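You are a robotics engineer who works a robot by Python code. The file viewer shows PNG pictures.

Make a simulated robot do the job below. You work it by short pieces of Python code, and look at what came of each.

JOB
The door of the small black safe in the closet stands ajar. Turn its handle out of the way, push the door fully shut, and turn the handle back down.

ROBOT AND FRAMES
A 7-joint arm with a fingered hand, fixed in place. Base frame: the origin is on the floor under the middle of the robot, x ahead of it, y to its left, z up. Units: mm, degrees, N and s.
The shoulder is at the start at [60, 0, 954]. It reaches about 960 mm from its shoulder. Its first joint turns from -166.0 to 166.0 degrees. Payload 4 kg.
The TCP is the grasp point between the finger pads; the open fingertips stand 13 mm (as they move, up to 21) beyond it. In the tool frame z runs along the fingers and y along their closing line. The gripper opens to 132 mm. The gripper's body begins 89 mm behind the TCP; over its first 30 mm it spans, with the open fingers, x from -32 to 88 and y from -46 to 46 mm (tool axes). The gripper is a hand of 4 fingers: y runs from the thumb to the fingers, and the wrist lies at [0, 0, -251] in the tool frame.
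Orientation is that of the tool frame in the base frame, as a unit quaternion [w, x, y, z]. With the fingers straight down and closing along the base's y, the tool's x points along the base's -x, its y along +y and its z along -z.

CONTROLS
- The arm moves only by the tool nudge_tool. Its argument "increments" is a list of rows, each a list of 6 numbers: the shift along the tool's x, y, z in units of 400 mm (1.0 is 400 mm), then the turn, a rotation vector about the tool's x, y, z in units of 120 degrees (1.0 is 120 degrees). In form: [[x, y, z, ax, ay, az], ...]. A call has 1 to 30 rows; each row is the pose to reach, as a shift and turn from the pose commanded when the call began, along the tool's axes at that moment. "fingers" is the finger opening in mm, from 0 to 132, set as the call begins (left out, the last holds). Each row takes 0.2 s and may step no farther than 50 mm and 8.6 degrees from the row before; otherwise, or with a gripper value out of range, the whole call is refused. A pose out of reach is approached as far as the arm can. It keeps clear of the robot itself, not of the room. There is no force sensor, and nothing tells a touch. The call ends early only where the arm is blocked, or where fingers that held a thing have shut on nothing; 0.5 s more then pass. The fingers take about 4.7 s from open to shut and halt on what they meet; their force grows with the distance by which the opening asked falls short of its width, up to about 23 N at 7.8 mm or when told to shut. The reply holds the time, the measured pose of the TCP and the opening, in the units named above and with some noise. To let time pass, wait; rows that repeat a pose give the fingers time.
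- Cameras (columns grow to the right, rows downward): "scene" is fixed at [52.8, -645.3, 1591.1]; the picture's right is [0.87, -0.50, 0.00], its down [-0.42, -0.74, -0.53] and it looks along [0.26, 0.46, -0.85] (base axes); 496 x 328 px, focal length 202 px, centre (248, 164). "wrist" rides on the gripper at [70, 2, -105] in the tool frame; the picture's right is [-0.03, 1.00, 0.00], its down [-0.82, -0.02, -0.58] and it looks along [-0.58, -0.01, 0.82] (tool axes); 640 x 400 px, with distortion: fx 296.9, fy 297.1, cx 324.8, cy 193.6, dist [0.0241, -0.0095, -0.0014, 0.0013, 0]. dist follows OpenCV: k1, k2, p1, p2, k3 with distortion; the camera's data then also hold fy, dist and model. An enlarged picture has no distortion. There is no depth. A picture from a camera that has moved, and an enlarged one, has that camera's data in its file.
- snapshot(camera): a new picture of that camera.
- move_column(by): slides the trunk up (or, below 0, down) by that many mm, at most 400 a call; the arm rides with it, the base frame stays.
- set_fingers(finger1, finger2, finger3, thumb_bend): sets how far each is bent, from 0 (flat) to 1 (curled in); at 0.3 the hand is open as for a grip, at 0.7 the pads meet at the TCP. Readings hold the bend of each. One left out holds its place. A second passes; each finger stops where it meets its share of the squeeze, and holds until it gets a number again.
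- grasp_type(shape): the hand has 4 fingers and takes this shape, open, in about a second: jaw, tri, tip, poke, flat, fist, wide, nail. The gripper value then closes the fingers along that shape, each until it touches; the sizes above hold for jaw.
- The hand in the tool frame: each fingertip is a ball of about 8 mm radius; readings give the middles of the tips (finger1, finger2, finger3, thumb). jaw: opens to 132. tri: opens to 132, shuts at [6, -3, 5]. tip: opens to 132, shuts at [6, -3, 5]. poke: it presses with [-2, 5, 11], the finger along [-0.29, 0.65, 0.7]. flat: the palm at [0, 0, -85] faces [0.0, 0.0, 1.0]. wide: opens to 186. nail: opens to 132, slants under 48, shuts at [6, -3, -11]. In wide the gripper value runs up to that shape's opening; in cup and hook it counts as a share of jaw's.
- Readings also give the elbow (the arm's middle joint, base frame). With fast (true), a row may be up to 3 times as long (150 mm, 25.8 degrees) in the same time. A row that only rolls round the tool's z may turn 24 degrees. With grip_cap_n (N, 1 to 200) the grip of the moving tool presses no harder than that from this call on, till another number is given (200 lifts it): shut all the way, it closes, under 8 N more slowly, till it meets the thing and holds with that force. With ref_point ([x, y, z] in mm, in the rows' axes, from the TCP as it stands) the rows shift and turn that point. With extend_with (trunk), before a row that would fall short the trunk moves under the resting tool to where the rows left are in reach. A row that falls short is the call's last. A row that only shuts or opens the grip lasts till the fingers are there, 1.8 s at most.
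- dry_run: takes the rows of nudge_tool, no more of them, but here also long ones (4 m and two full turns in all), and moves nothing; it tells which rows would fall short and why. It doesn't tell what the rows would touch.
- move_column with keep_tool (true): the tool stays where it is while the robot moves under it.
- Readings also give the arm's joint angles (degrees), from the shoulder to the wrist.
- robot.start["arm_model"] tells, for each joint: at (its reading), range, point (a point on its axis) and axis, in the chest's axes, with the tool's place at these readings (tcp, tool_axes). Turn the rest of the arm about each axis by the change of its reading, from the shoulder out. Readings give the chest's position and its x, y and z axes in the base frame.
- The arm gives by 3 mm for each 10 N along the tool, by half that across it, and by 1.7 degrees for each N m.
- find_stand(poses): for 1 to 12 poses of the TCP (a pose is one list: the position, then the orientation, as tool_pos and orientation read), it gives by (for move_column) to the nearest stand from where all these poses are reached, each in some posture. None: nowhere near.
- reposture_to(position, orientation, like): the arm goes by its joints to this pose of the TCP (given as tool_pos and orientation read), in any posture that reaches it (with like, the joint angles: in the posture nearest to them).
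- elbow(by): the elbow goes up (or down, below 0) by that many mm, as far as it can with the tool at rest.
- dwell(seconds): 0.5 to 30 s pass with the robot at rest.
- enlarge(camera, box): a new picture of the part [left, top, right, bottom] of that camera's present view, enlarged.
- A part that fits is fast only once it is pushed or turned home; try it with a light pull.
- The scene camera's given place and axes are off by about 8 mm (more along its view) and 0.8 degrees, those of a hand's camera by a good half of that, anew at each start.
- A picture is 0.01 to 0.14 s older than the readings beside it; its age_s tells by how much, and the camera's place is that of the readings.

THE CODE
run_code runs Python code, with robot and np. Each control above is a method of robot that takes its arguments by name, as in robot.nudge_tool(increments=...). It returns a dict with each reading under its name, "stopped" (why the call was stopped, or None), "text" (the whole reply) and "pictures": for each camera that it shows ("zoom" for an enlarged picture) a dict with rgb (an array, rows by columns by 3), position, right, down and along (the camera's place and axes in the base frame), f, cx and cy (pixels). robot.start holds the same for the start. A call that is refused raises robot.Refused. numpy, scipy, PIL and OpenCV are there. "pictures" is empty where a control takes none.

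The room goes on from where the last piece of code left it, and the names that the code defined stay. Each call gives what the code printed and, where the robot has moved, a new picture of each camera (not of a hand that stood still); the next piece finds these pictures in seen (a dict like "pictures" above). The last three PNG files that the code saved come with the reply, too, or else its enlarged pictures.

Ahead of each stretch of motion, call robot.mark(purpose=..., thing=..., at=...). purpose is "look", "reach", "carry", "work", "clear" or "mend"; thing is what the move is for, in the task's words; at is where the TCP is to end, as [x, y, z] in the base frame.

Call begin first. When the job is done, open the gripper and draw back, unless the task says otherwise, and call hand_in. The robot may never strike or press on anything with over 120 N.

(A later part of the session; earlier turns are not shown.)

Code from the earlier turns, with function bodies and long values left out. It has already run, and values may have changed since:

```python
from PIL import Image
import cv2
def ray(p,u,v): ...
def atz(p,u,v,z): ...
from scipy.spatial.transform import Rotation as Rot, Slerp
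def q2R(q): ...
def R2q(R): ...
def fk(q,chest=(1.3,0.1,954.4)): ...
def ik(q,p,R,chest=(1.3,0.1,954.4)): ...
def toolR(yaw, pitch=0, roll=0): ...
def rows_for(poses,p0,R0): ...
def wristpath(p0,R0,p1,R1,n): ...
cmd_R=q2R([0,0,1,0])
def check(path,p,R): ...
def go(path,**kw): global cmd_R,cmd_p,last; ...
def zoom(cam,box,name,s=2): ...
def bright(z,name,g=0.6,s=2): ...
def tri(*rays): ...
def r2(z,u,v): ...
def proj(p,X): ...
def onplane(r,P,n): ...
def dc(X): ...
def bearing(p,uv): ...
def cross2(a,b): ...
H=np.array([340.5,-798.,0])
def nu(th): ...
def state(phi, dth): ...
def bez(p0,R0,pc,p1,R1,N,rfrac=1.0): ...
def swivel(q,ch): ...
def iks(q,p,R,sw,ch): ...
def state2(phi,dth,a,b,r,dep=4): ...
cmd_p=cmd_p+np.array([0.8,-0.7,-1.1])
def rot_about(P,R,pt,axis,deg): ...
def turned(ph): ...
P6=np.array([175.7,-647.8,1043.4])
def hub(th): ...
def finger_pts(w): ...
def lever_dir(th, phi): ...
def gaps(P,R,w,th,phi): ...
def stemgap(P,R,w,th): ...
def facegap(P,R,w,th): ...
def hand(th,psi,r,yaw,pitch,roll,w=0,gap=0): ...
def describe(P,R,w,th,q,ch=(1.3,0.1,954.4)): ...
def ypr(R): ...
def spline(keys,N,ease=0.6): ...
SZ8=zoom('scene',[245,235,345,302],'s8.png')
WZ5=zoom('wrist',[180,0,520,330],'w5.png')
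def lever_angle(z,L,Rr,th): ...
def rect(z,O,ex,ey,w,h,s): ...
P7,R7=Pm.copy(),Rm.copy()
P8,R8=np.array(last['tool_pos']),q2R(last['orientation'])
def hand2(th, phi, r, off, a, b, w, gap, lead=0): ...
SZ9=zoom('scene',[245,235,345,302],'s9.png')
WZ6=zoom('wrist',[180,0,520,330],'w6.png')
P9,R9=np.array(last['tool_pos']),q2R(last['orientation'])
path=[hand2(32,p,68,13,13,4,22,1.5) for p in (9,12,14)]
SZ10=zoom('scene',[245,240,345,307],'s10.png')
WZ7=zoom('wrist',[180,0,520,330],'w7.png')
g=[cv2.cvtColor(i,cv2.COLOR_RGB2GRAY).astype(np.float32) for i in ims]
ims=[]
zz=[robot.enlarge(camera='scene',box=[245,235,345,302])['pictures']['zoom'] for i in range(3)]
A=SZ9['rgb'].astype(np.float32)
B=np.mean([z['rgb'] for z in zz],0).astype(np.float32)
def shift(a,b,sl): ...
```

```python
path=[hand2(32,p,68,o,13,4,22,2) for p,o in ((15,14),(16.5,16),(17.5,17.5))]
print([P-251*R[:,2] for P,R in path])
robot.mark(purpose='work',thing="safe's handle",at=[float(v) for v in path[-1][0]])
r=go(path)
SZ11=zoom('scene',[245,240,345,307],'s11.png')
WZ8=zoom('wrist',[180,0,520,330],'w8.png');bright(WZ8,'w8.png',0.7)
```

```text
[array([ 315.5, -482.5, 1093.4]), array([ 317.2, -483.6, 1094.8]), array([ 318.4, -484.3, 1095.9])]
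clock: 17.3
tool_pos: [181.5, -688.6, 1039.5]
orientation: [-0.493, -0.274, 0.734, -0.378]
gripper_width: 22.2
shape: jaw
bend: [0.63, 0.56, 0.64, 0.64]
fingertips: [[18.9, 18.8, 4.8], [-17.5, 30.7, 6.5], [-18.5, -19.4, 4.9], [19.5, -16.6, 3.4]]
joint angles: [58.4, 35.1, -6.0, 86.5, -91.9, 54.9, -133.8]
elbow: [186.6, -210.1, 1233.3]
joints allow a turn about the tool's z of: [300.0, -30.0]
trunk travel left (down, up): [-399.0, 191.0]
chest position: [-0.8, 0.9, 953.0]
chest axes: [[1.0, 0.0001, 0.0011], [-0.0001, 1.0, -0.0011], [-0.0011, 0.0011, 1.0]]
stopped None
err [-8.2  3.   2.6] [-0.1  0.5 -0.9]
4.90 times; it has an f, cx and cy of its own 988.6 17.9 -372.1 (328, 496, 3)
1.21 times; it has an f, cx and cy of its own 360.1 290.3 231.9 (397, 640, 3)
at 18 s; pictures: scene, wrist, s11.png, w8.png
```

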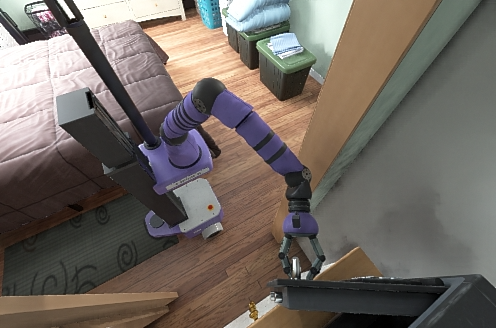

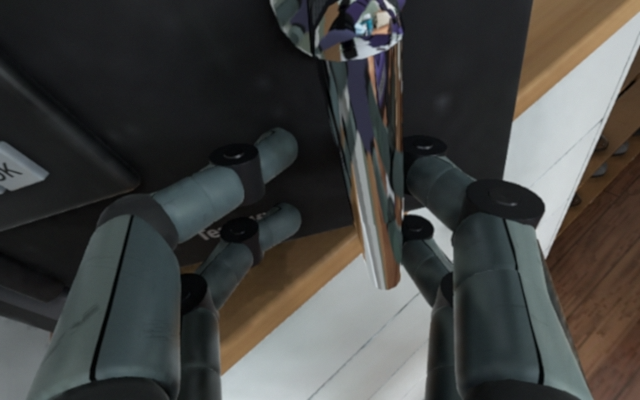

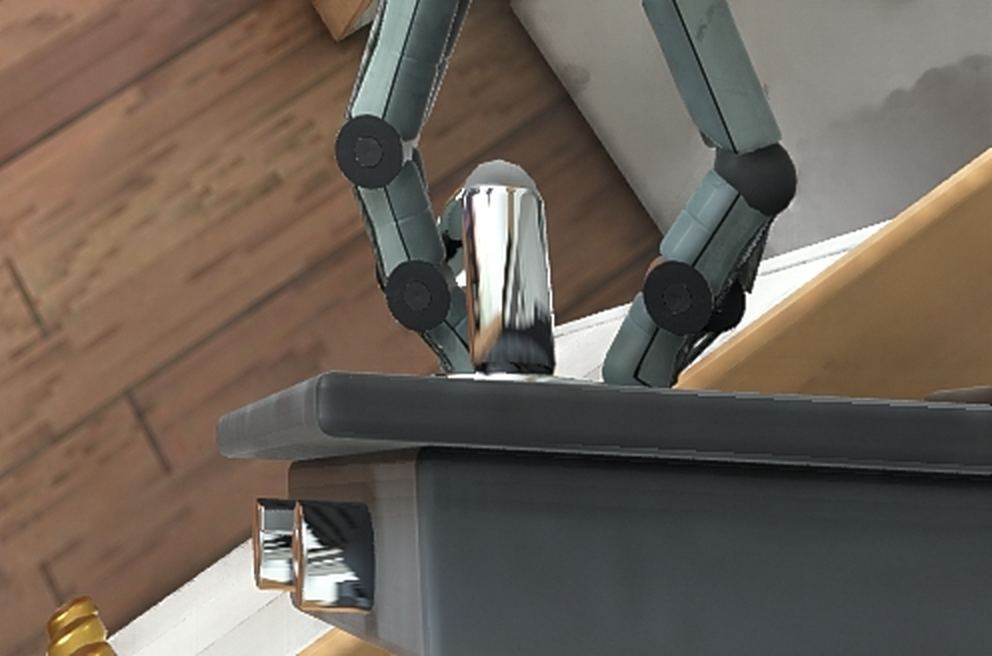

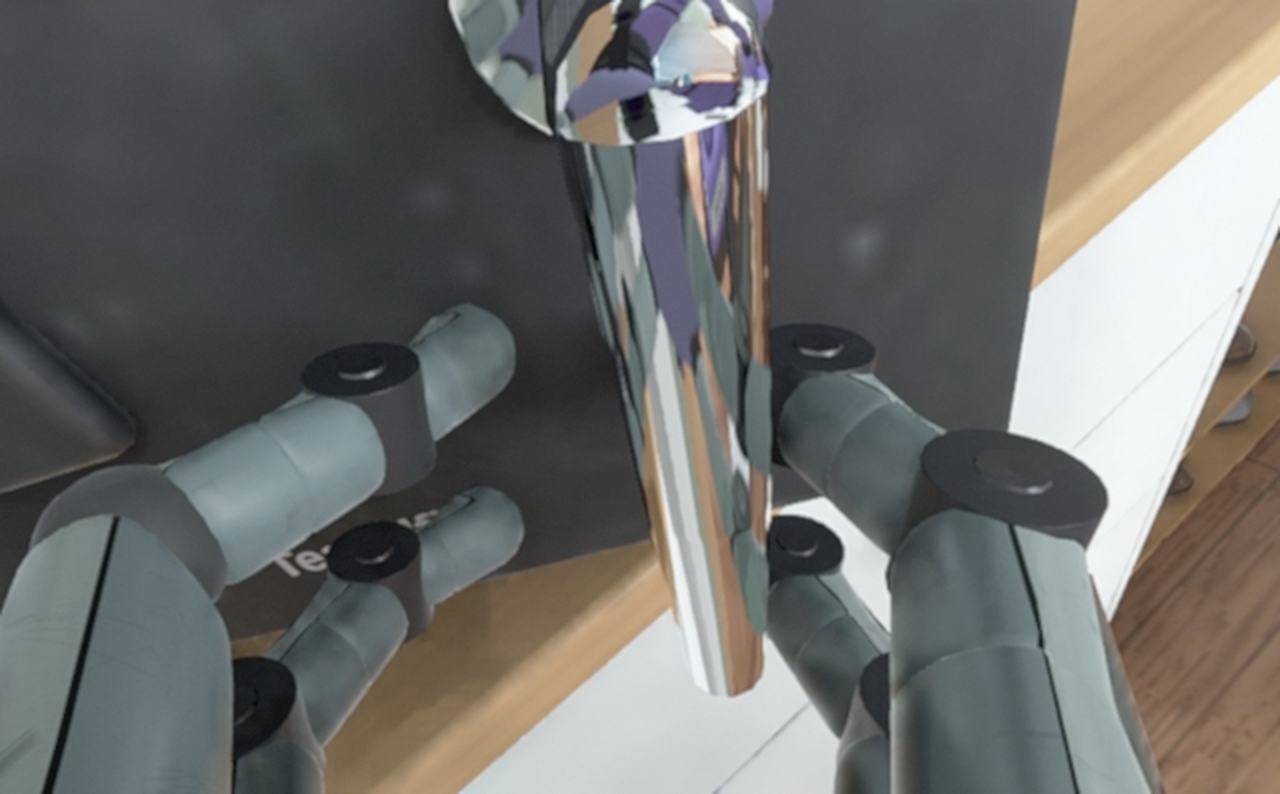

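```python
print(lever_angle(WZ8,[(556,140),(690,670)],[(769,100),(765,670)],32.3))
Pa,Ra=np.array(last['tool_pos']),q2R(last['orientation'])
print(Ra.T@(Pa-cmd_p))
for p in (0,-3,-5,-7):print(p,gaps(Pa,Ra,45.4,32.3,p),gaps(Pa,Ra,22,32.3,p)[0])
print(facegap(Pa,Ra,22,32.3))
A=SZ10['rgb'].astype(np.float32);B=SZ11['rgb'].astype(np.float32)
for nm,sl in dict(lowbolt=(slice(254,292),slice(122,134)),upbolt=(slice(256,298),slice(143,155)),plug=(slice(221,298),slice(200,218))).items():print(nm,shift(A,B,sl))
```

```text
(np.float64(6.9), -1.5)
[5.3 7.3 1.2]
0 (array([  1.1, -11.1,  51.8,  45.8]), array([47.6, 81.7, 66. , 30.4])) [ -5.6 -14.4  41.3  36.4]
-3 (array([ 3.5, -6.9, 48.5, 44.3]), array([46.6, 81.4, 69.3, 33.3])) [ -3.5 -14.5  37.9  34.9]
-5 (array([ 5.1, -4.3, 46.3, 43.3]), array([45.9, 81.5, 71.3, 35.2])) [ -2.1 -12.   35.7  33.8]
-7 (array([ 6.6, -1.7, 44. , 42.2]), array([45.2, 81.3, 73.2, 37. ])) [-0.6 -9.5 33.4 32.7]
[ 1.8  9.7  7.3 -0.6]
lowbolt ['0.880', '-0.250', '-0.600']
upbolt ['0.909', '-0.100', '-0.500']
plug ['0.997', '-0.100', '-0.600']
at 18 s; pictures: none, as the robot has not moved
```

```python
RC=83
cpt=cmd_R.T@(hub(32.3)+RC*lever_dir(32.3,-6.9)-cmd_p);print('cmd',cpt,'actual',Ra.T@(hub(32.3)+RC*lever_dir(32.3,-6.9)-Pa))
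def hand3(th,phi,a,b,lead,c):
    nn,uu=nu(th);R=Rot.from_rotvec(-nn*np.radians(phi+lead)).as_matrix()@toolR(th+b,a,0)
    return hub(th)+RC*lever_dir(th,-phi)-R@np.array(c,float),R
path=spline([(cmd_p,cmd_R),hand3(31.3,15,10,6,9,cpt)],4)
print([P-251*R[:,2] for P,R in path])
robot.mark(purpose='work',thing="safe's handle",at=[float(v) for v in path[-1][0]])
r=go(path)
print('tool err',cmd_R.T@(np.array(last['tool_pos'])-cmd_p))
SZ12=zoom('scene',[245,240,345,307],'s12.png')
WZ9=zoom('wrist',[180,0,520,330],'w9.png');bright(WZ9,'w9.png',0.7)
```

```text
cmd [-17.7  34.1 -16. ] actual [-23.4  26.5 -17.2]
[array([ 320. , -485.7, 1095.3]), array([ 322.5, -487.9, 1094.4]), array([ 325.1, -490.2, 1093.5]), array([ 326.8, -491.7, 1093. ])]
clock: 19.3
tool_pos: [185.4, -695.3, 1040.4]
orientation: [-0.484, -0.224, 0.739, -0.412]
gripper_width: 21.0
shape: jaw
bend: [0.64, 0.65, 0.64, 0.64]
fingertips: [[18.9, 18.8, 4.8], [-18.0, 17.0, 3.7], [-18.5, -19.4, 4.9], [17.2, -16.9, 4.9]]
joint angles: [57.6, 37.0, -6.8, 84.4, -92.8, 56.4, -126.4]
elbow: [190.9, -216.5, 1223.9]
joints allow a turn about the tool's z of: [300.0, -40.0]
trunk travel left (down, up): [-399.0, 191.0]
chest position: [-0.6, 0.5, 953.0]
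chest axes: [[1.0, 0.0001, 0.001], [-0.0001, 1.0, -0.0006], [-0.001, 0.0006, 1.0]]
stopped None
err [-8.7  3.4 -2.3] [ 0.1  0.5 -0.8]
tool err [2.1 9.1 2.3]
4.90 times; it has an f, cx and cy of its own 988.6 17.9 -372.1 (328, 496, 3)
1.21 times; it has an f, cx and cy of its own 360.1 290.3 231.9 (397, 640, 3)
at 19 s; pictures: scene, wrist, s12.png, w9.png
```

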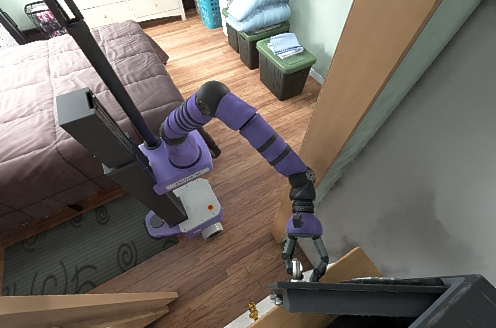

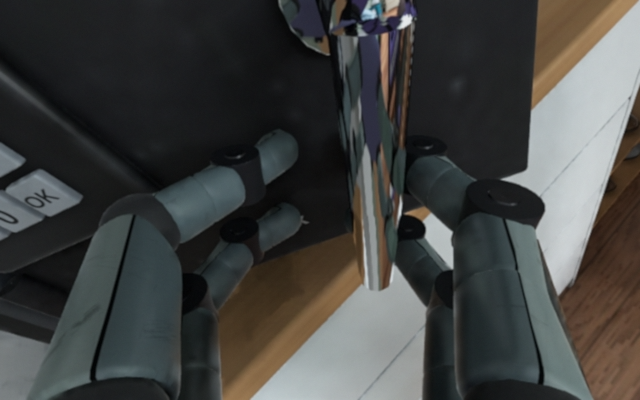

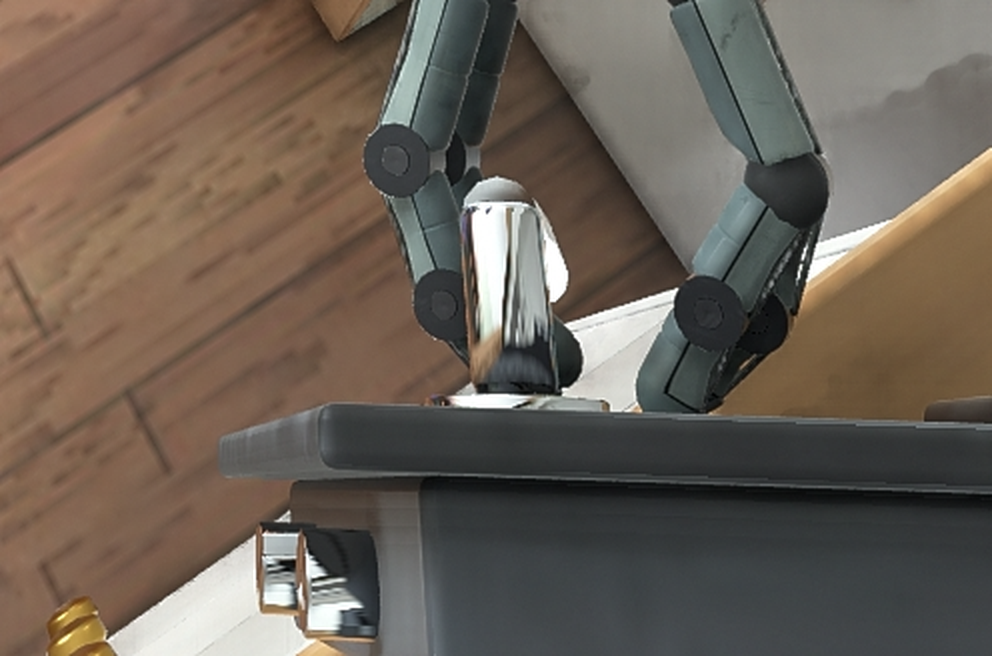

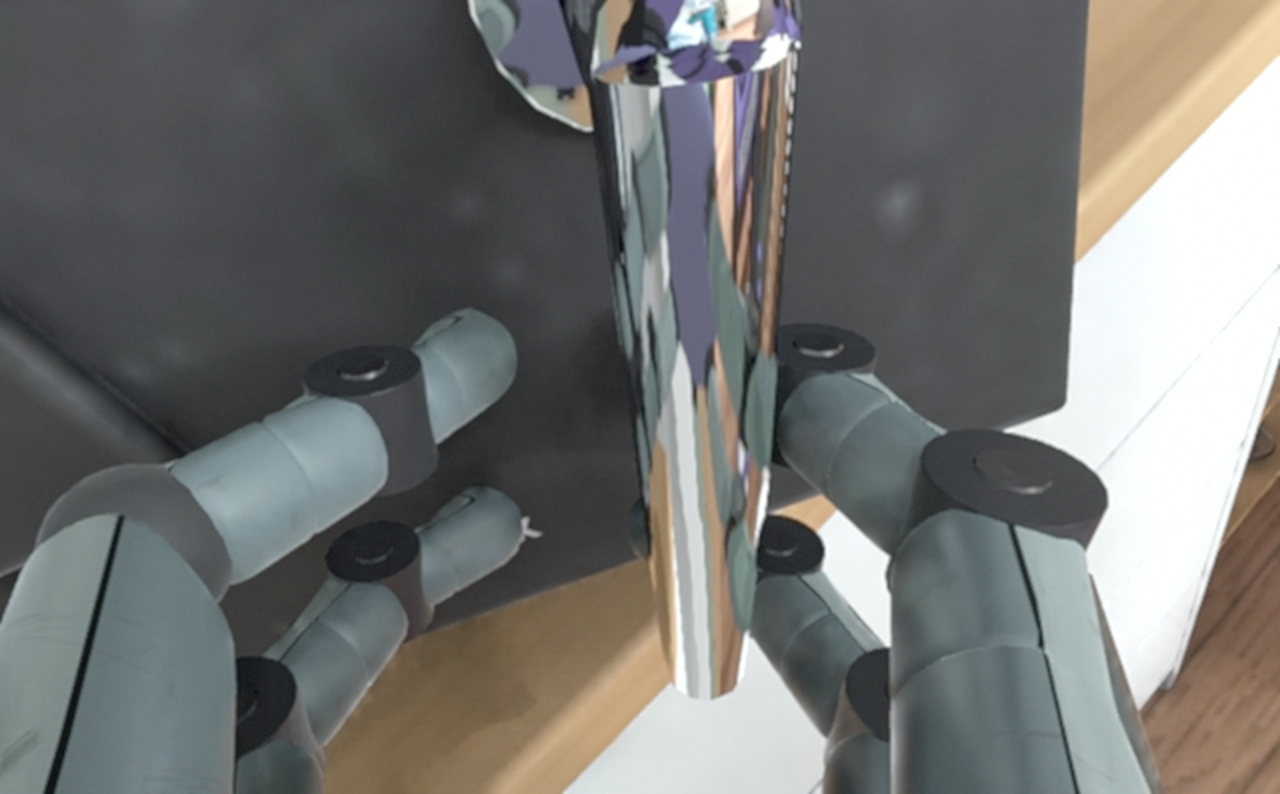

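```python
a=atz(SZ12,328/2,404/2,1219);b=atz(SZ12,990/2,424/2,1219);print(a,np.degrees(np.arctan2(-(b-a)[1],(b-a)[0])))
print(lever_angle(WZ9,[(592,90),(667,670)],[(800,60),(743,670)],31.3))
ims=[]
for z,th in [(SZ10,32.3),(SZ11,32.35),(SZ12,31.3)]:
    nn,uu=nu(th);O=hub(th)-70*uu-45*nn;O[2]=1155;ims.append(rect(z,O-8*nn,uu,-nn*2,900,200,15))
Image.fromarray((255*(np.vstack(ims)/255.)**.7).astype(np.uint8)).save('bolts.png')
Pa,Ra=np.array(last['tool_pos']),q2R(last['orientation'])
print(facegap(Pa,Ra,22,31.3),Pa-251*Ra[:,2])
for p in (-18,-20,-22,-24):print(p,gaps(Pa,Ra,18,31.3,p))
z=zoom('scene',[240,130,370,250],'s13.png')
z=zoom('scene',[260,250,470,328],'s14.png');bright(z,'s14.png',0.5,3)
```

```text
[  99.1 -660.2 1219. ] 31.400644456244006
(np.float64(17.1), -1.4)
[ 3.1  9.1  5.3 -0.7] [ 318.6 -488.1 1088.7]
-18 (array([ 0. , -5.6, 27.6, 28.5]), array([46.4, 82.4, 81.2, 44.9]))
-20 (array([ 1.5, -3.1, 25.3, 27.3]), array([45.8, 82.1, 82.4, 45.8]))
-22 (array([ 3. , -0.6, 23.2, 26.1]), array([45.2, 81.8, 83.2, 47. ]))
-24 (array([ 4.5,  1.8, 20.9, 24.8]), array([44.5, 81.5, 84. , 47.8]))
2.73 times; it has an f, cx and cy of its own 552.0 92.2 92.9 (328, 496, 3)
2.36 times; it has an f, cx and cy of its own 477.0 -28.3 -59.4 (328, 496, 3)
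at 19 s; pictures: bolts.png, s13.png, s14.png
```

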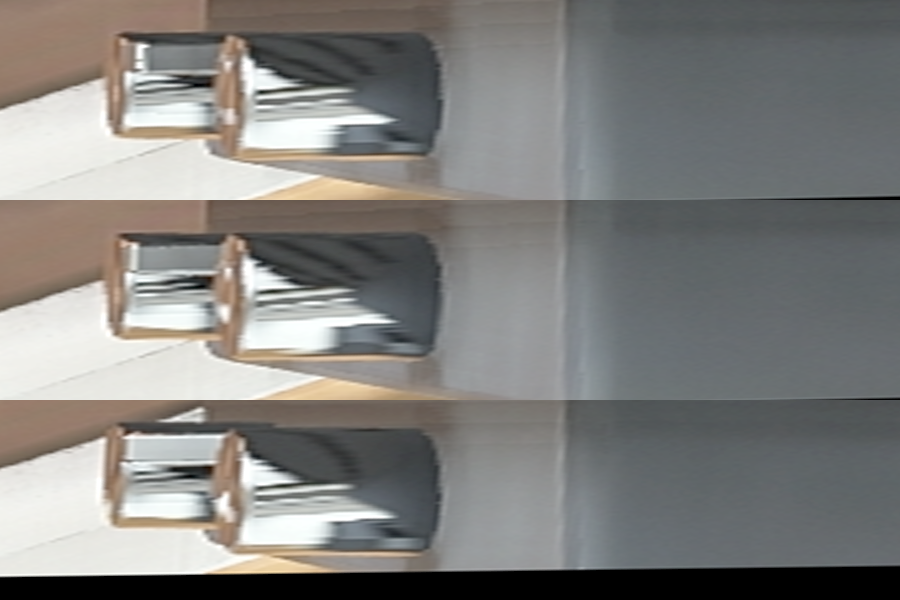

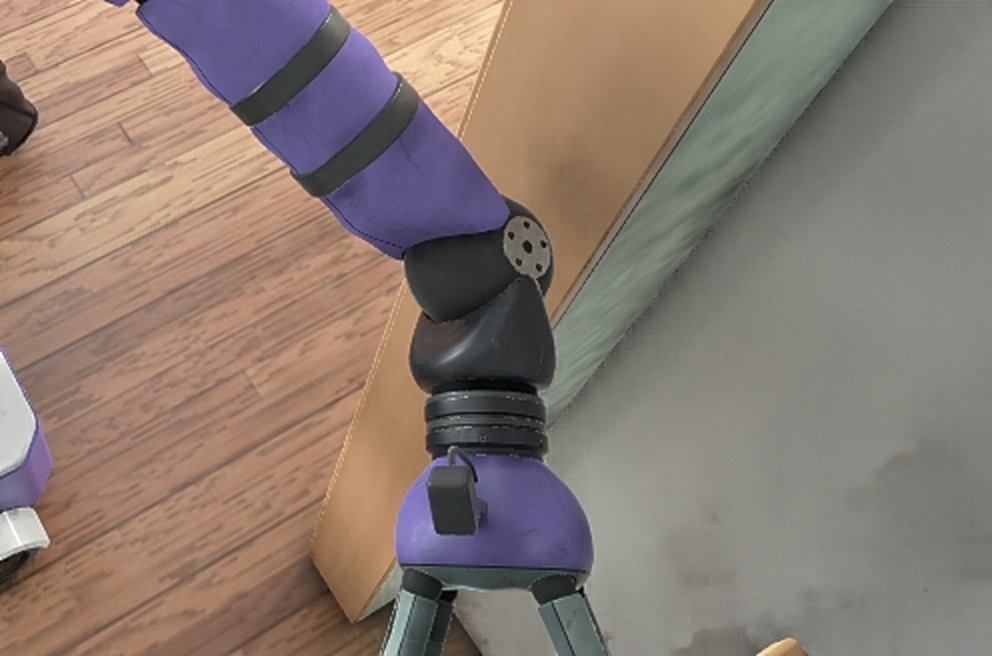

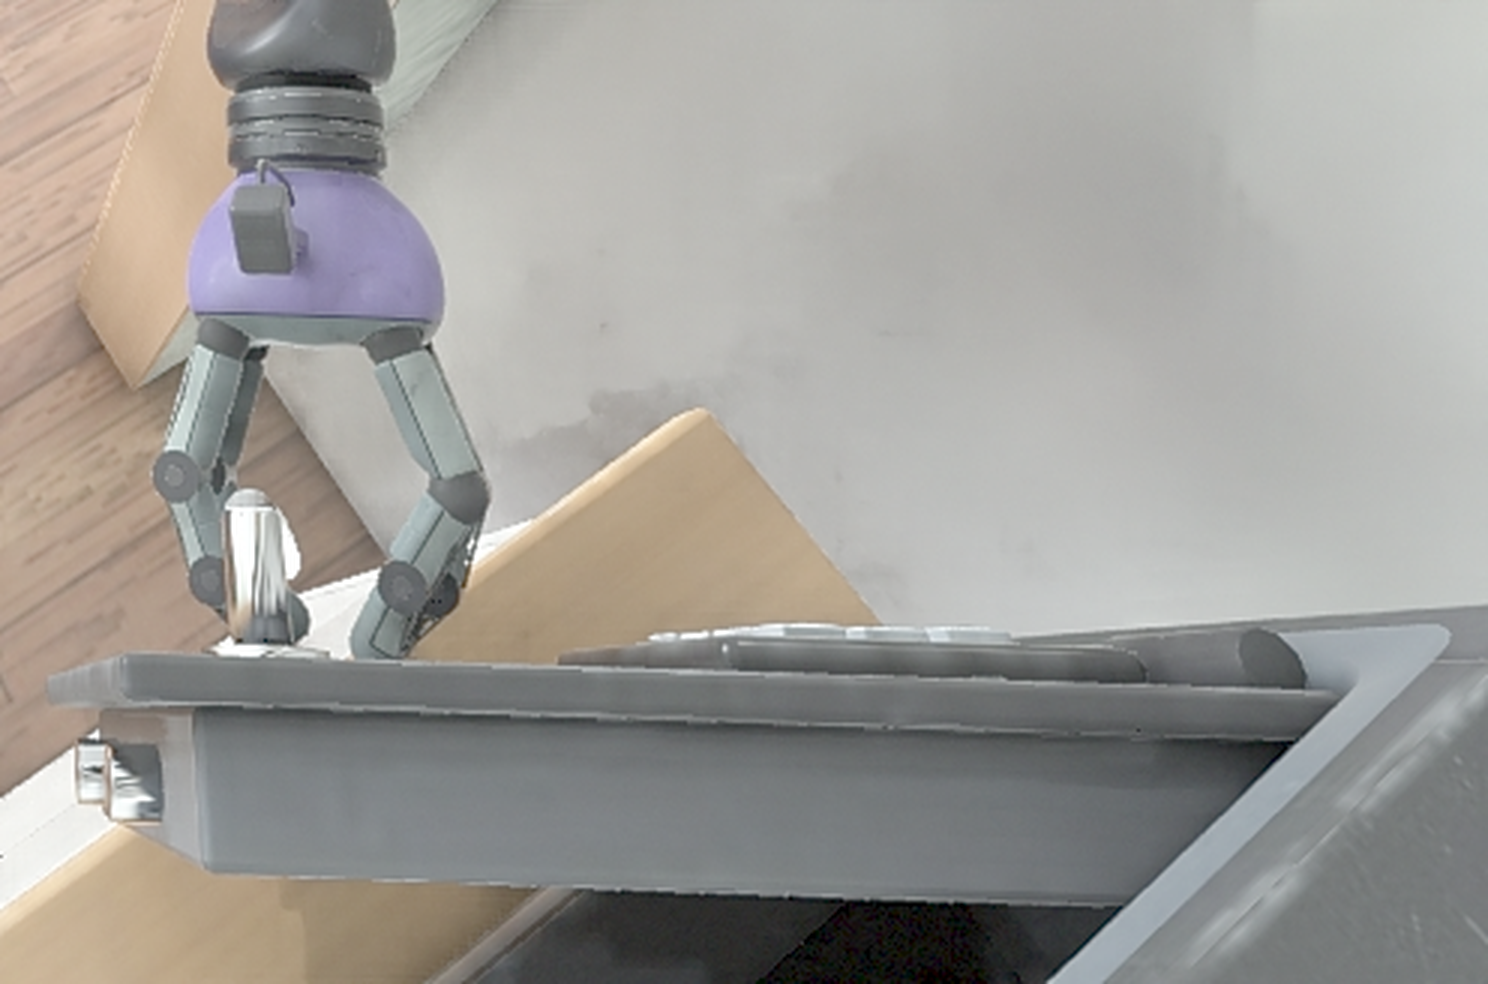

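```python
cpt=cmd_R.T@(hub(31.4)+RC*lever_dir(31.4,-17.1)-cmd_p);print('cmd',cpt,'actual',Ra.T@(hub(31.4)+RC*lever_dir(31.4,-17.1)-Pa))
cpt2=cpt+[2,0,0]
path=spline([(cmd_p,cmd_R),hand3(30,31,5,4,7,cpt2),hand3(27.5,48,3,4,6,cpt2)],8)
print(np.array([P-251*R[:,2] for P,R in path]),check(path,cmd_p,cmd_R),facegap(*path[-1],22,27.5))
assert max((P-251*R[:,2])[0] for P,R in path)<331
robot.mark(purpose='work',thing="safe's handle",at=[float(v) for v in path[-1][0]])
r=go(path)
print('tool err',cmd_R.T@(np.array(last['tool_pos'])-cmd_p))
SZ13=zoom('scene',[245,245,345,312],'s13.png')
WZ10=zoom('wrist',[180,0,520,330],'w10.png');bright(WZ10,'w10.png',0.7)
```

```text
cmd [-18.2  31.  -16.5] actual [-20.5  21.6 -19. ]
[[ 327.4 -490.9 1090. ]
 [ 328.4 -490.2 1086.1]
 [ 329.  -490.1 1083.2]
 [ 328.5 -490.5 1083.6]
 [ 327.4 -491.4 1085.9]
 [ 326.3 -492.5 1089.1]
 [ 325.  -493.6 1092.8]
 [ 323.8 -494.4 1095.9]] (np.float64(6.282487690176406), np.float64(4.803971934391249)) [ 8.9 10.8  8.1  6.3]
clock: 21.4
tool_pos: [204.2, -715.1, 1068.0]
orientation: [-0.36, -0.061, 0.737, -0.569]
gripper_width: 22.0
shape: jaw
bend: [0.64, 0.64, 0.64, 0.64]
fingertips: [[18.9, 18.8, 4.8], [-17.6, 19.3, 5.6], [-18.5, -19.4, 4.9], [18.3, -18.1, 4.9]]
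joint angles: [58.0, 37.4, -6.4, 83.0, -101.5, 55.0, -93.7]
elbow: [191.5, -217.6, 1227.0]
joints allow a turn about the tool's z of: [270.0, -80.0]
trunk travel left (down, up): [-399.0, 191.0]
chest position: [-0.9, -0.6, 953.6]
chest axes: [[1.0, 0.0001, 0.0004], [-0.0001, 1.0, 0.0001], [-0.0004, -0.0001, 1.0]]
stopped None
err [-4.5  1.2 -6.1] [-0.4 -0.1 -1.1]
tool err [0.2 7.5 1.5]
4.90 times; it has an f, cx and cy of its own 988.6 17.9 -396.5 (328, 496, 3)
1.21 times; it has an f, cx and cy of its own 360.1 290.3 231.9 (397, 640, 3)
at 21 s; pictures: scene, wrist, s13.png, w10.png
```

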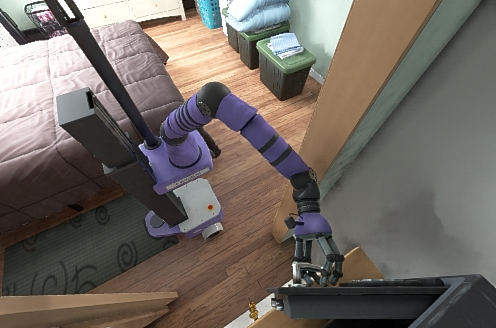

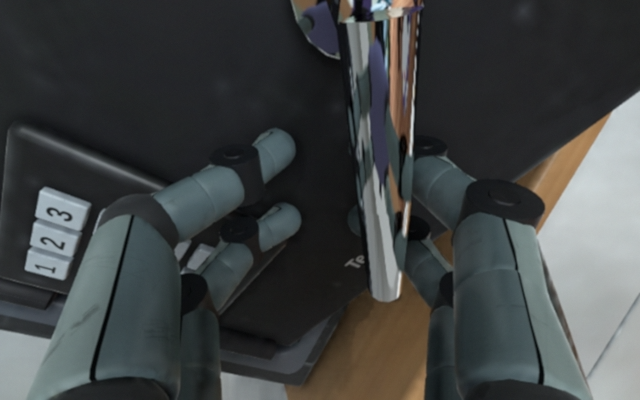

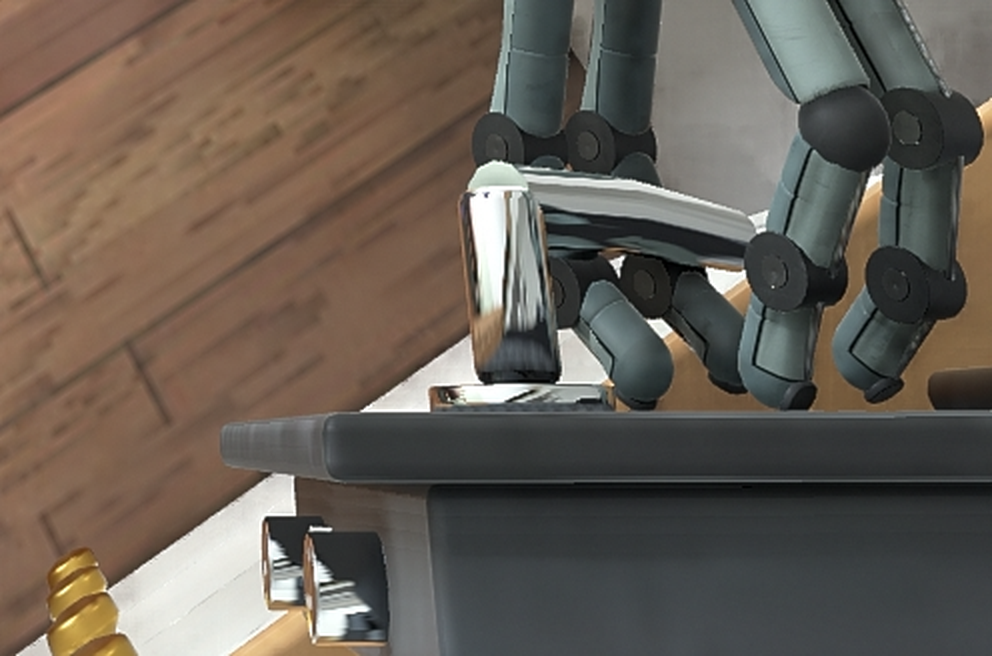

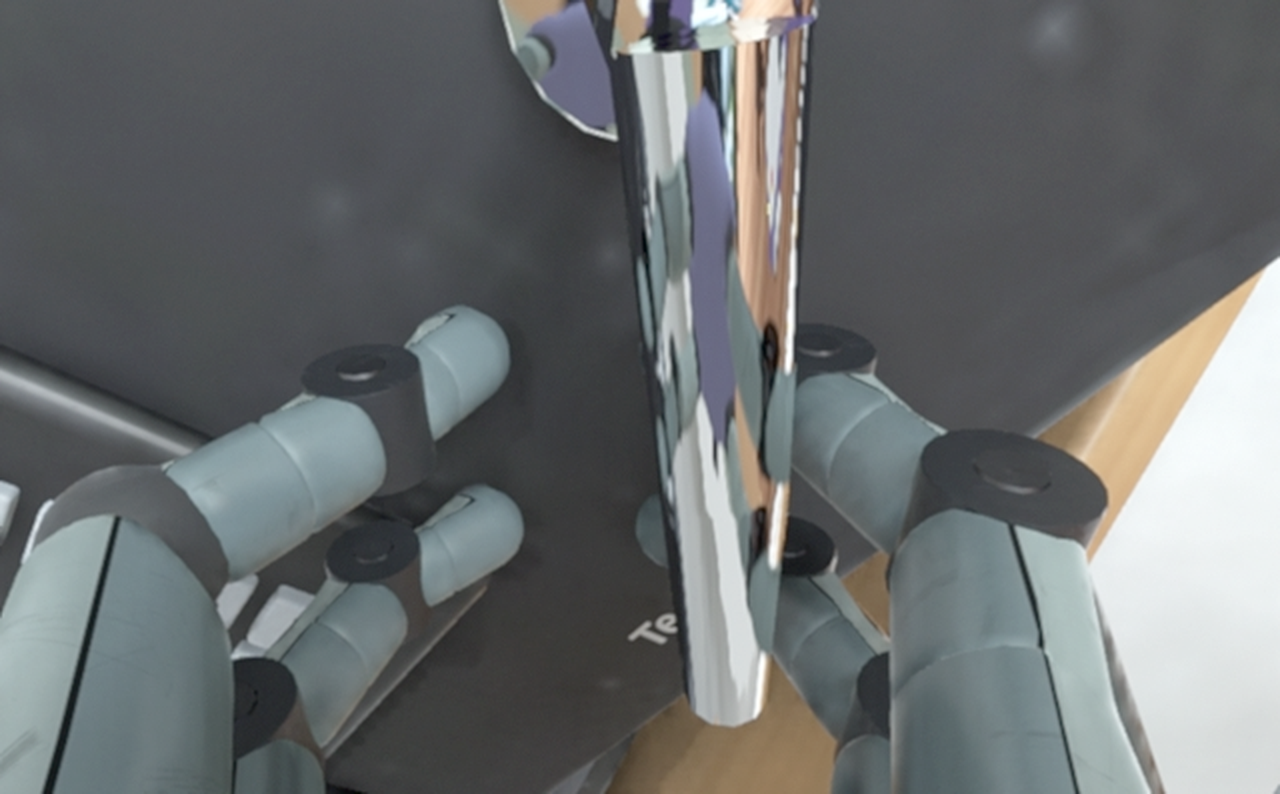

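```python
def door_angle(z,uv):
    a=atz(z,uv[0]/2,uv[1]/2,1219)-H;a0=np.array([107.2,-646,0])-H
    return 35.2+np.degrees(np.arctan2(a[1],-a[0])-np.arctan2(a0[1],-a0[0]))
th=door_angle(SZ13,(333,413));ph=lever_angle(WZ10,[(611,60),(688,700)],[(817,25),(765,700)],th)[0];print(th,ph)
Pa,Ra=np.array(last['tool_pos']),q2R(last['orientation'])
X=hub(th)+RC*lever_dir(th,-ph)
cpt=cmd_R.T@(X-cmd_p);print('cmd',cpt,'actual',Ra.T@(X-Pa),facegap(Pa,Ra,22,th))
assert 44<ph<56
def terr(): return cmd_R.T@(np.array(last['tool_pos'])-cmd_p)
path=spline([(cmd_p,cmd_R),hand3(27.8,65,3,2.5,5,cpt)],4)
print(np.array([P-251*R[:,2] for P,R in path]),facegap(*path[-1],22,27.8))
assert max((P-251*R[:,2])[0] for P,R in path)<328
robot.mark(purpose='work',thing="safe's handle",at=[float(v) for v in hand3(26.5,79,3,2.5,5,cpt)[0]])
r=go(path);print('tool err',terr())
if terr()[1]<9.5 and last['fingertips'][1][1]<24 and not last['stopped']:
    path=spline([(cmd_p,cmd_R),hand3(26.5,79,3,2.5,5,cpt)],4)
    assert max((P-251*R[:,2])[0] for P,R in path)<328
    r=go(path);print('tool err',terr())
SZ14=zoom('scene',[255,245,365,318],'s14.png')
WZ11=zoom('wrist',[180,0,520,330],'w11.png');bright(WZ11,'w11.png',0.7)
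```

```text
30.173827408861555 46.0
cmd [-17.6  33.5 -23.8] actual [-18.3  25.8 -25.1] [-0.6  2.7  0.9 -2.4]
[[ 322.8 -495.  1099.2]
 [ 321.2 -496.  1104.3]
 [ 319.7 -497.2 1109.2]
 [ 318.9 -498.  1112.2]] [1.7 3.6 2.  0.1]
clock: 22.8
tool_pos: [204.4, -718.3, 1071.0]
orientation: [-0.329, -0.031, 0.734, -0.593]
gripper_width: 21.4
shape: jaw
bend: [0.64, 0.68, 0.64, 0.63]
fingertips: [[18.9, 18.8, 4.8], [-17.6, 12.7, 3.0], [-18.5, -19.4, 4.9], [17.5, -18.6, 4.8]]
joint angles: [58.2, 37.1, -6.8, 83.6, -103.3, 54.1, -86.9]
elbow: [188.2, -217.9, 1226.9]
joints allow a turn about the tool's z of: [260.0, -80.0]
trunk travel left (down, up): [-399.0, 191.0]
chest position: [-0.6, -0.7, 953.7]
chest axes: [[1.0, 0.0001, 0.0001], [-0.0001, 1.0, 0.0002], [-0.0001, -0.0002, 1.0]]
stopped in row 2: the held thing left the tool; the commanded pose is now the measured one
stopped stopped in row 2: the held thing left the tool; the commanded pose is now the measured one
err [ -5.3   5.2 -26.4] [ -1.4   0.2 -11.5]
tool err [-2.4 27.3 -0.8]
4.49 times; it has an f, cx and cy of its own 907.3 -30.6 -363.9 (328, 496, 3)
1.21 times; it has an f, cx and cy of its own 360.1 290.3 231.9 (397, 640, 3)
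at 23 s; pictures: scene, wrist, s14.png, w11.png
```

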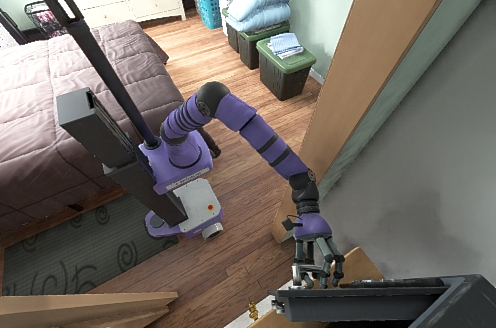

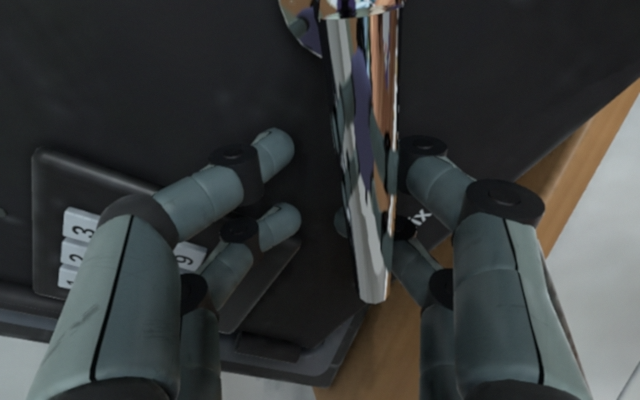

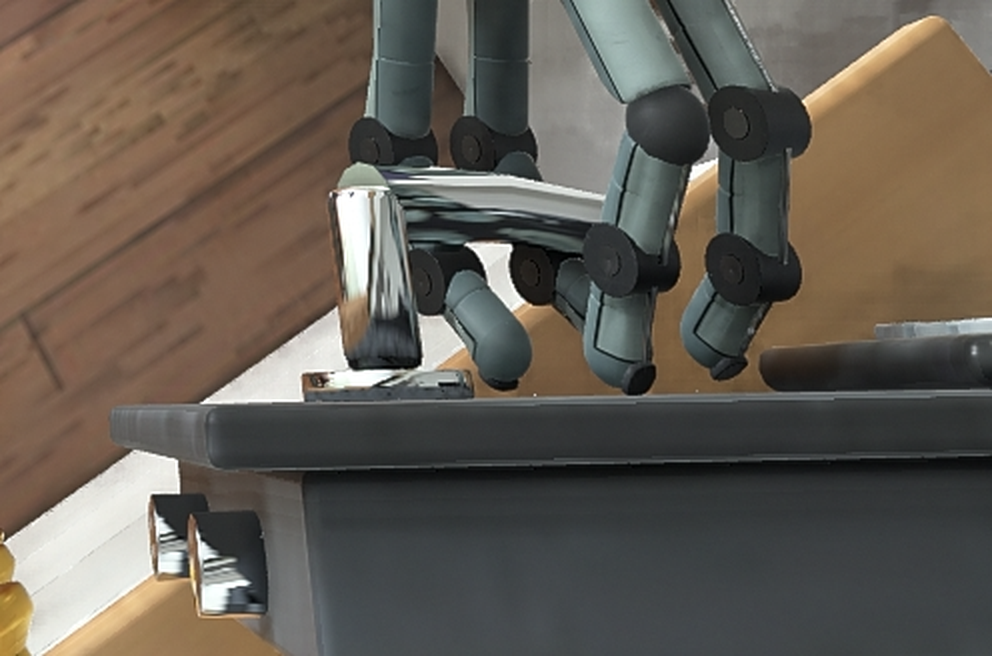

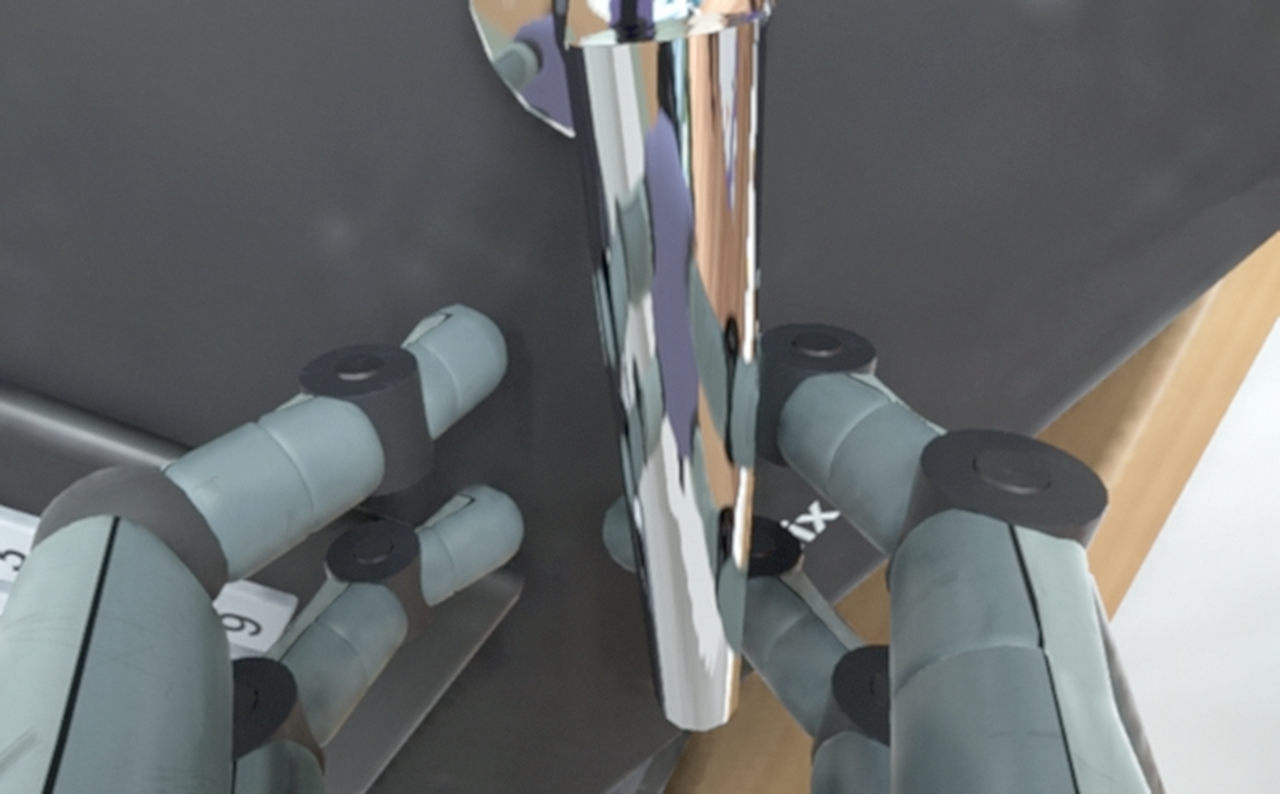

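```python
def sync():
    global cmd_p,cmd_R
    cmd_p,cmd_R=np.array(last['tool_pos'],float),q2R(last['orientation'])
_go=go
def go(path,**kw):
    r=_go(path,**kw)
    if r['stopped']:sync()
    return r
sync()
th=door_angle(SZ14,(214,404));ph=lever_angle(WZ11,[(563,55),(661,705)],[(772,20),(737,705)],th)[0];print(th,ph)
X=hub(th)+RC*lever_dir(th,-ph);print(cmd_R.T@(X-cmd_p),facegap(cmd_p,cmd_R,22,th))
cpt=np.array([-18.,32.5,-22.])
assert 48<ph<60
path=spline([(cmd_p,cmd_R),hand3(27.8,64,3,2.5,6,cpt)],4)
print(np.array([P-251*R[:,2] for P,R in path]),facegap(*path[-1],22,27.8))
robot.mark(purpose='work',thing="safe's handle",at=[float(v) for v in hand3(26.5,79,3,2.5,6,cpt)[0]])
r=go(path);print('tool err',terr())
if terr()[1]<9.5 and last['fingertips'][1][1]<24 and not last['stopped']:
    path=spline([(cmd_p,cmd_R),hand3(26.5,79,3,2.5,6,cpt)],4)
    assert max((P-251*R[:,2])[0] for P,R in path)<328
    r=go(path);print('tool err',terr())
SZ15=zoom('scene',[255,245,365,318],'s15.png')
WZ12=zoom('wrist',[180,0,520,330],'w12.png');bright(WZ12,'w12.png',0.7)
```

```text
29.408408102247364 52.1
[-17.2  21.9 -26.2] [-1.1  1.9  0.2 -2.8]
[[ 316.8 -494.8 1094.8]
 [ 317.4 -495.1 1100.7]
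 [ 318.  -495.4 1106.5]
 [ 318.5 -495.7 1110.2]] [3.6 5.5 3.8 1.9]
clock: 24.1
tool_pos: [208.9, -722.3, 1090.6]
orientation: [-0.268, 0.036, 0.728, -0.63]
gripper_width: 24.4
shape: jaw
bend: [0.63, 0.6, 0.64, 0.63]
fingertips: [[18.9, 18.8, 4.8], [-17.2, 24.5, 6.4], [-18.5, -19.4, 4.9], [17.5, -18.6, 4.8]]
joint angles: [58.2, 36.4, -6.5, 81.8, -103.3, 53.8, -77.7]
elbow: [187.2, -211.6, 1226.4]
joints allow a turn about the tool's z of: [250.0, -90.0]
trunk travel left (down, up): [-399.0, 191.0]
chest position: [0.1, -0.7, 954.6]
chest axes: [[1.0, 0.0001, 0.0], [-0.0001, 1.0, 0.0008], [0.0, -0.0008, 1.0]]
stopped None
err [-0.4 -1.1 -4.8] [-0.2 -0.  -0.3]
tool err [-1.7  4.5  1.5]
4.49 times; it has an f, cx and cy of its own 907.3 -30.6 -363.9 (328, 496, 3)
1.21 times; it has an f, cx and cy of its own 360.1 290.3 231.9 (397, 640, 3)
at 24 s; pictures: scene, wrist, s15.png, w12.png
```

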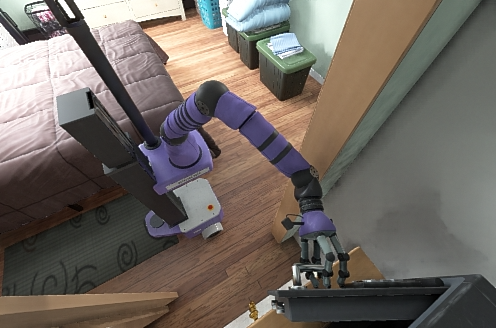

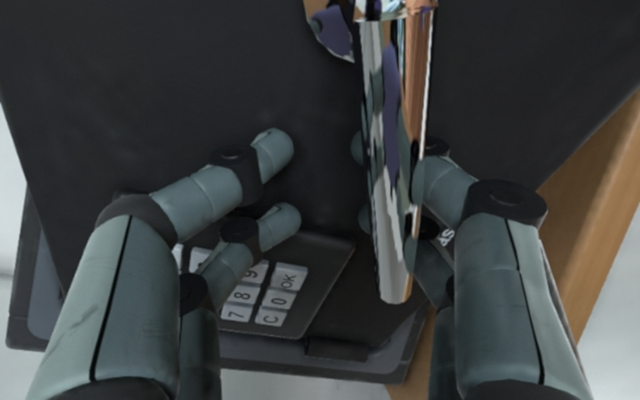

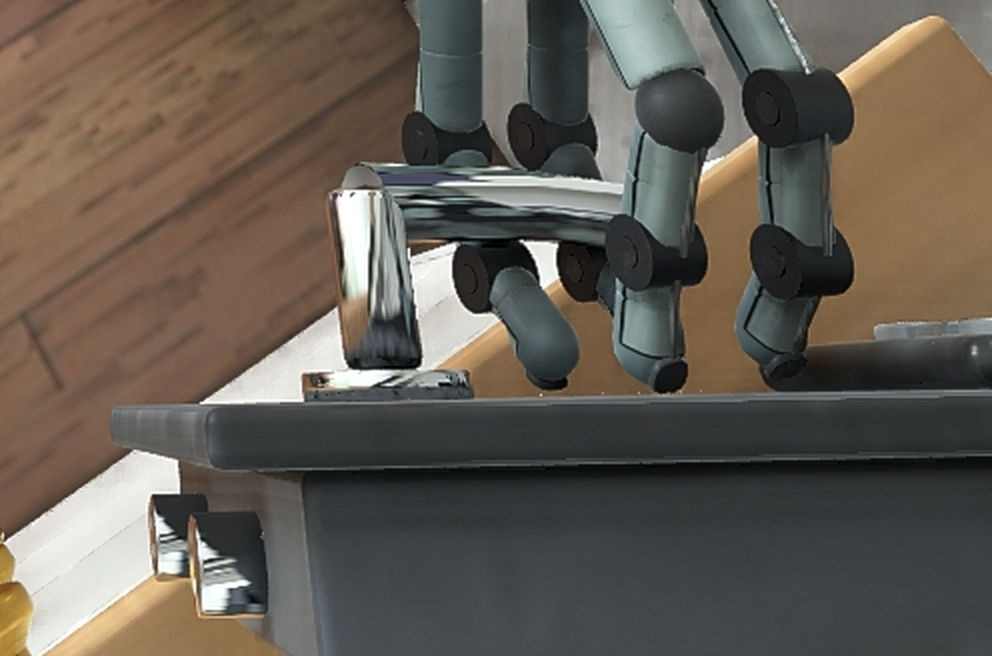

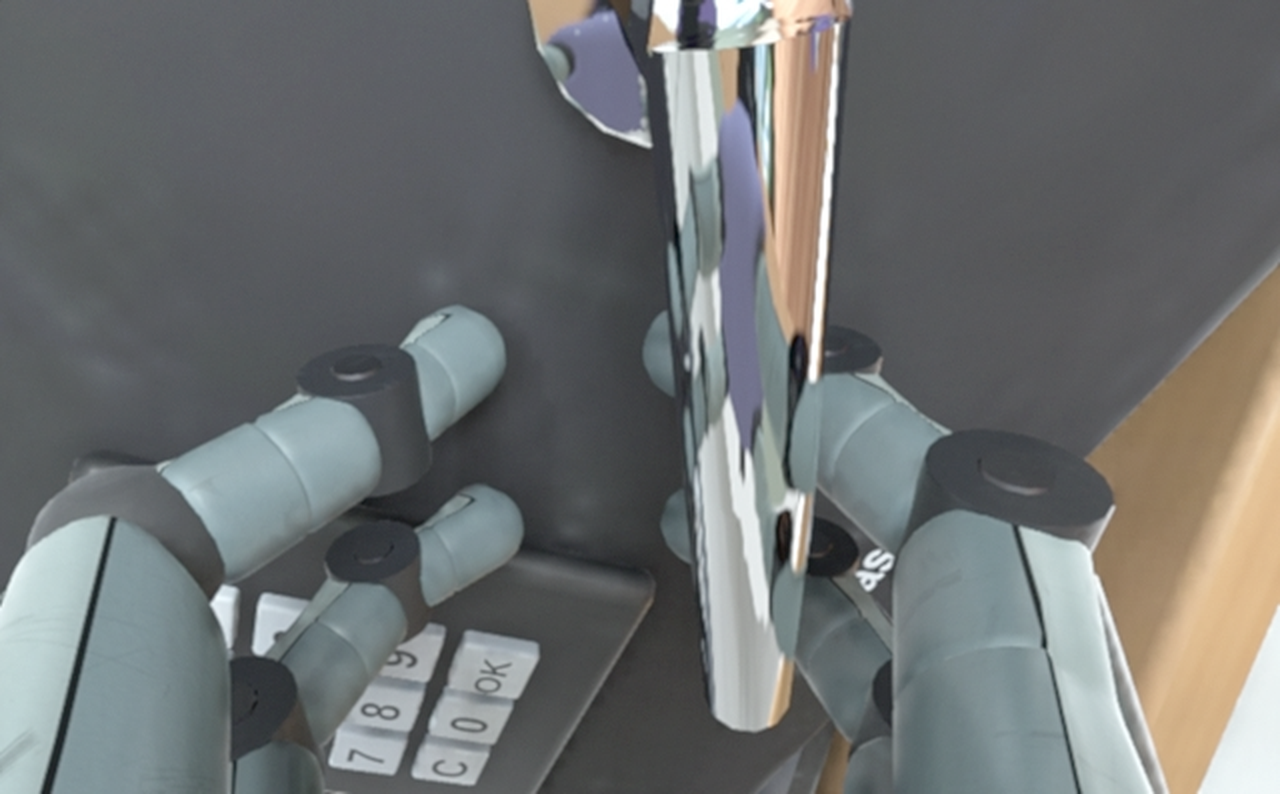

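```python
th=door_angle(SZ15,(214,404));ph=lever_angle(WZ12,[(646,60),(708,705)],[(852,25),(791,705)],th)[0];print(th,ph)
Pa,Ra=np.array(last['tool_pos']),q2R(last['orientation'])
X=hub(th)+RC*lever_dir(th,-ph);cpt=cmd_R.T@(X-cmd_p);print('cmd',cpt,'actual',Ra.T@(X-Pa),facegap(Pa,Ra,22,th))
assert ph>61.5
cpt[0]=-18;cpt[2]=-24
path=spline([(cmd_p,cmd_R),hand3(28.3,71,3,2,6,cpt),hand3(27.3,79,3,2,6,cpt)],4)
print(np.array([P-251*R[:,2] for P,R in path]),facegap(*path[-1],22,27.3))
assert max((P-251*R[:,2])[0] for P,R in path)<326
robot.mark(purpose='work',thing="safe's handle",at=[float(v) for v in path[-1][0]])
r=go(path);print('tool err',terr())
SZ16=zoom('scene',[255,245,365,318],'s16.png')
WZ13=zoom('wrist',[180,0,520,330],'w13.png');bright(WZ13,'w13.png',0.7)
```

```text
29.408408102247364 62.3
cmd [-18.8  34.8 -26. ] actual [-17.3  30.4 -27.3] [-2.4  0.4 -1.  -3.9]
[[ 318.8 -495.9 1113.3]
 [ 318.6 -496.1 1118.1]
 [ 314.7 -495.6 1122.9]
 [ 310.2 -494.9 1125.8]] [1.6 3.5 2.2 0.3]
clock: 25.4
tool_pos: [208.9, -722.8, 1112.5]
orientation: [-0.177, 0.119, 0.712, -0.669]
gripper_width: 22.5
shape: jaw
bend: [0.63, 0.64, 0.64, 0.63]
fingertips: [[18.9, 18.8, 4.8], [-17.7, 17.9, 4.3], [-18.5, -19.4, 4.9], [17.5, -18.6, 4.8]]
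joint angles: [59.0, 34.8, -6.2, 81.6, -105.0, 52.1, -63.4]
elbow: [180.2, -207.3, 1235.7]
joints allow a turn about the tool's z of: [240.0, -110.0]
trunk travel left (down, up): [-399.0, 191.0]
chest position: [1.0, -0.8, 954.3]
chest axes: [[1.0, 0.0001, -0.0007], [-0.0001, 1.0, 0.0012], [0.0007, -0.0012, 1.0]]
stopped None
err [ 2.6  0.3 -3.4] [-0.2 -0.2 -0.4]
tool err [-2.5  3.3 -1.3]
4.49 times; it has an f, cx and cy of its own 907.3 -30.6 -363.9 (328, 496, 3)
1.21 times; it has an f, cx and cy of its own 360.1 290.3 231.9 (397, 640, 3)
at 26 s; pictures: scene, wrist, s16.png, w13.png
```

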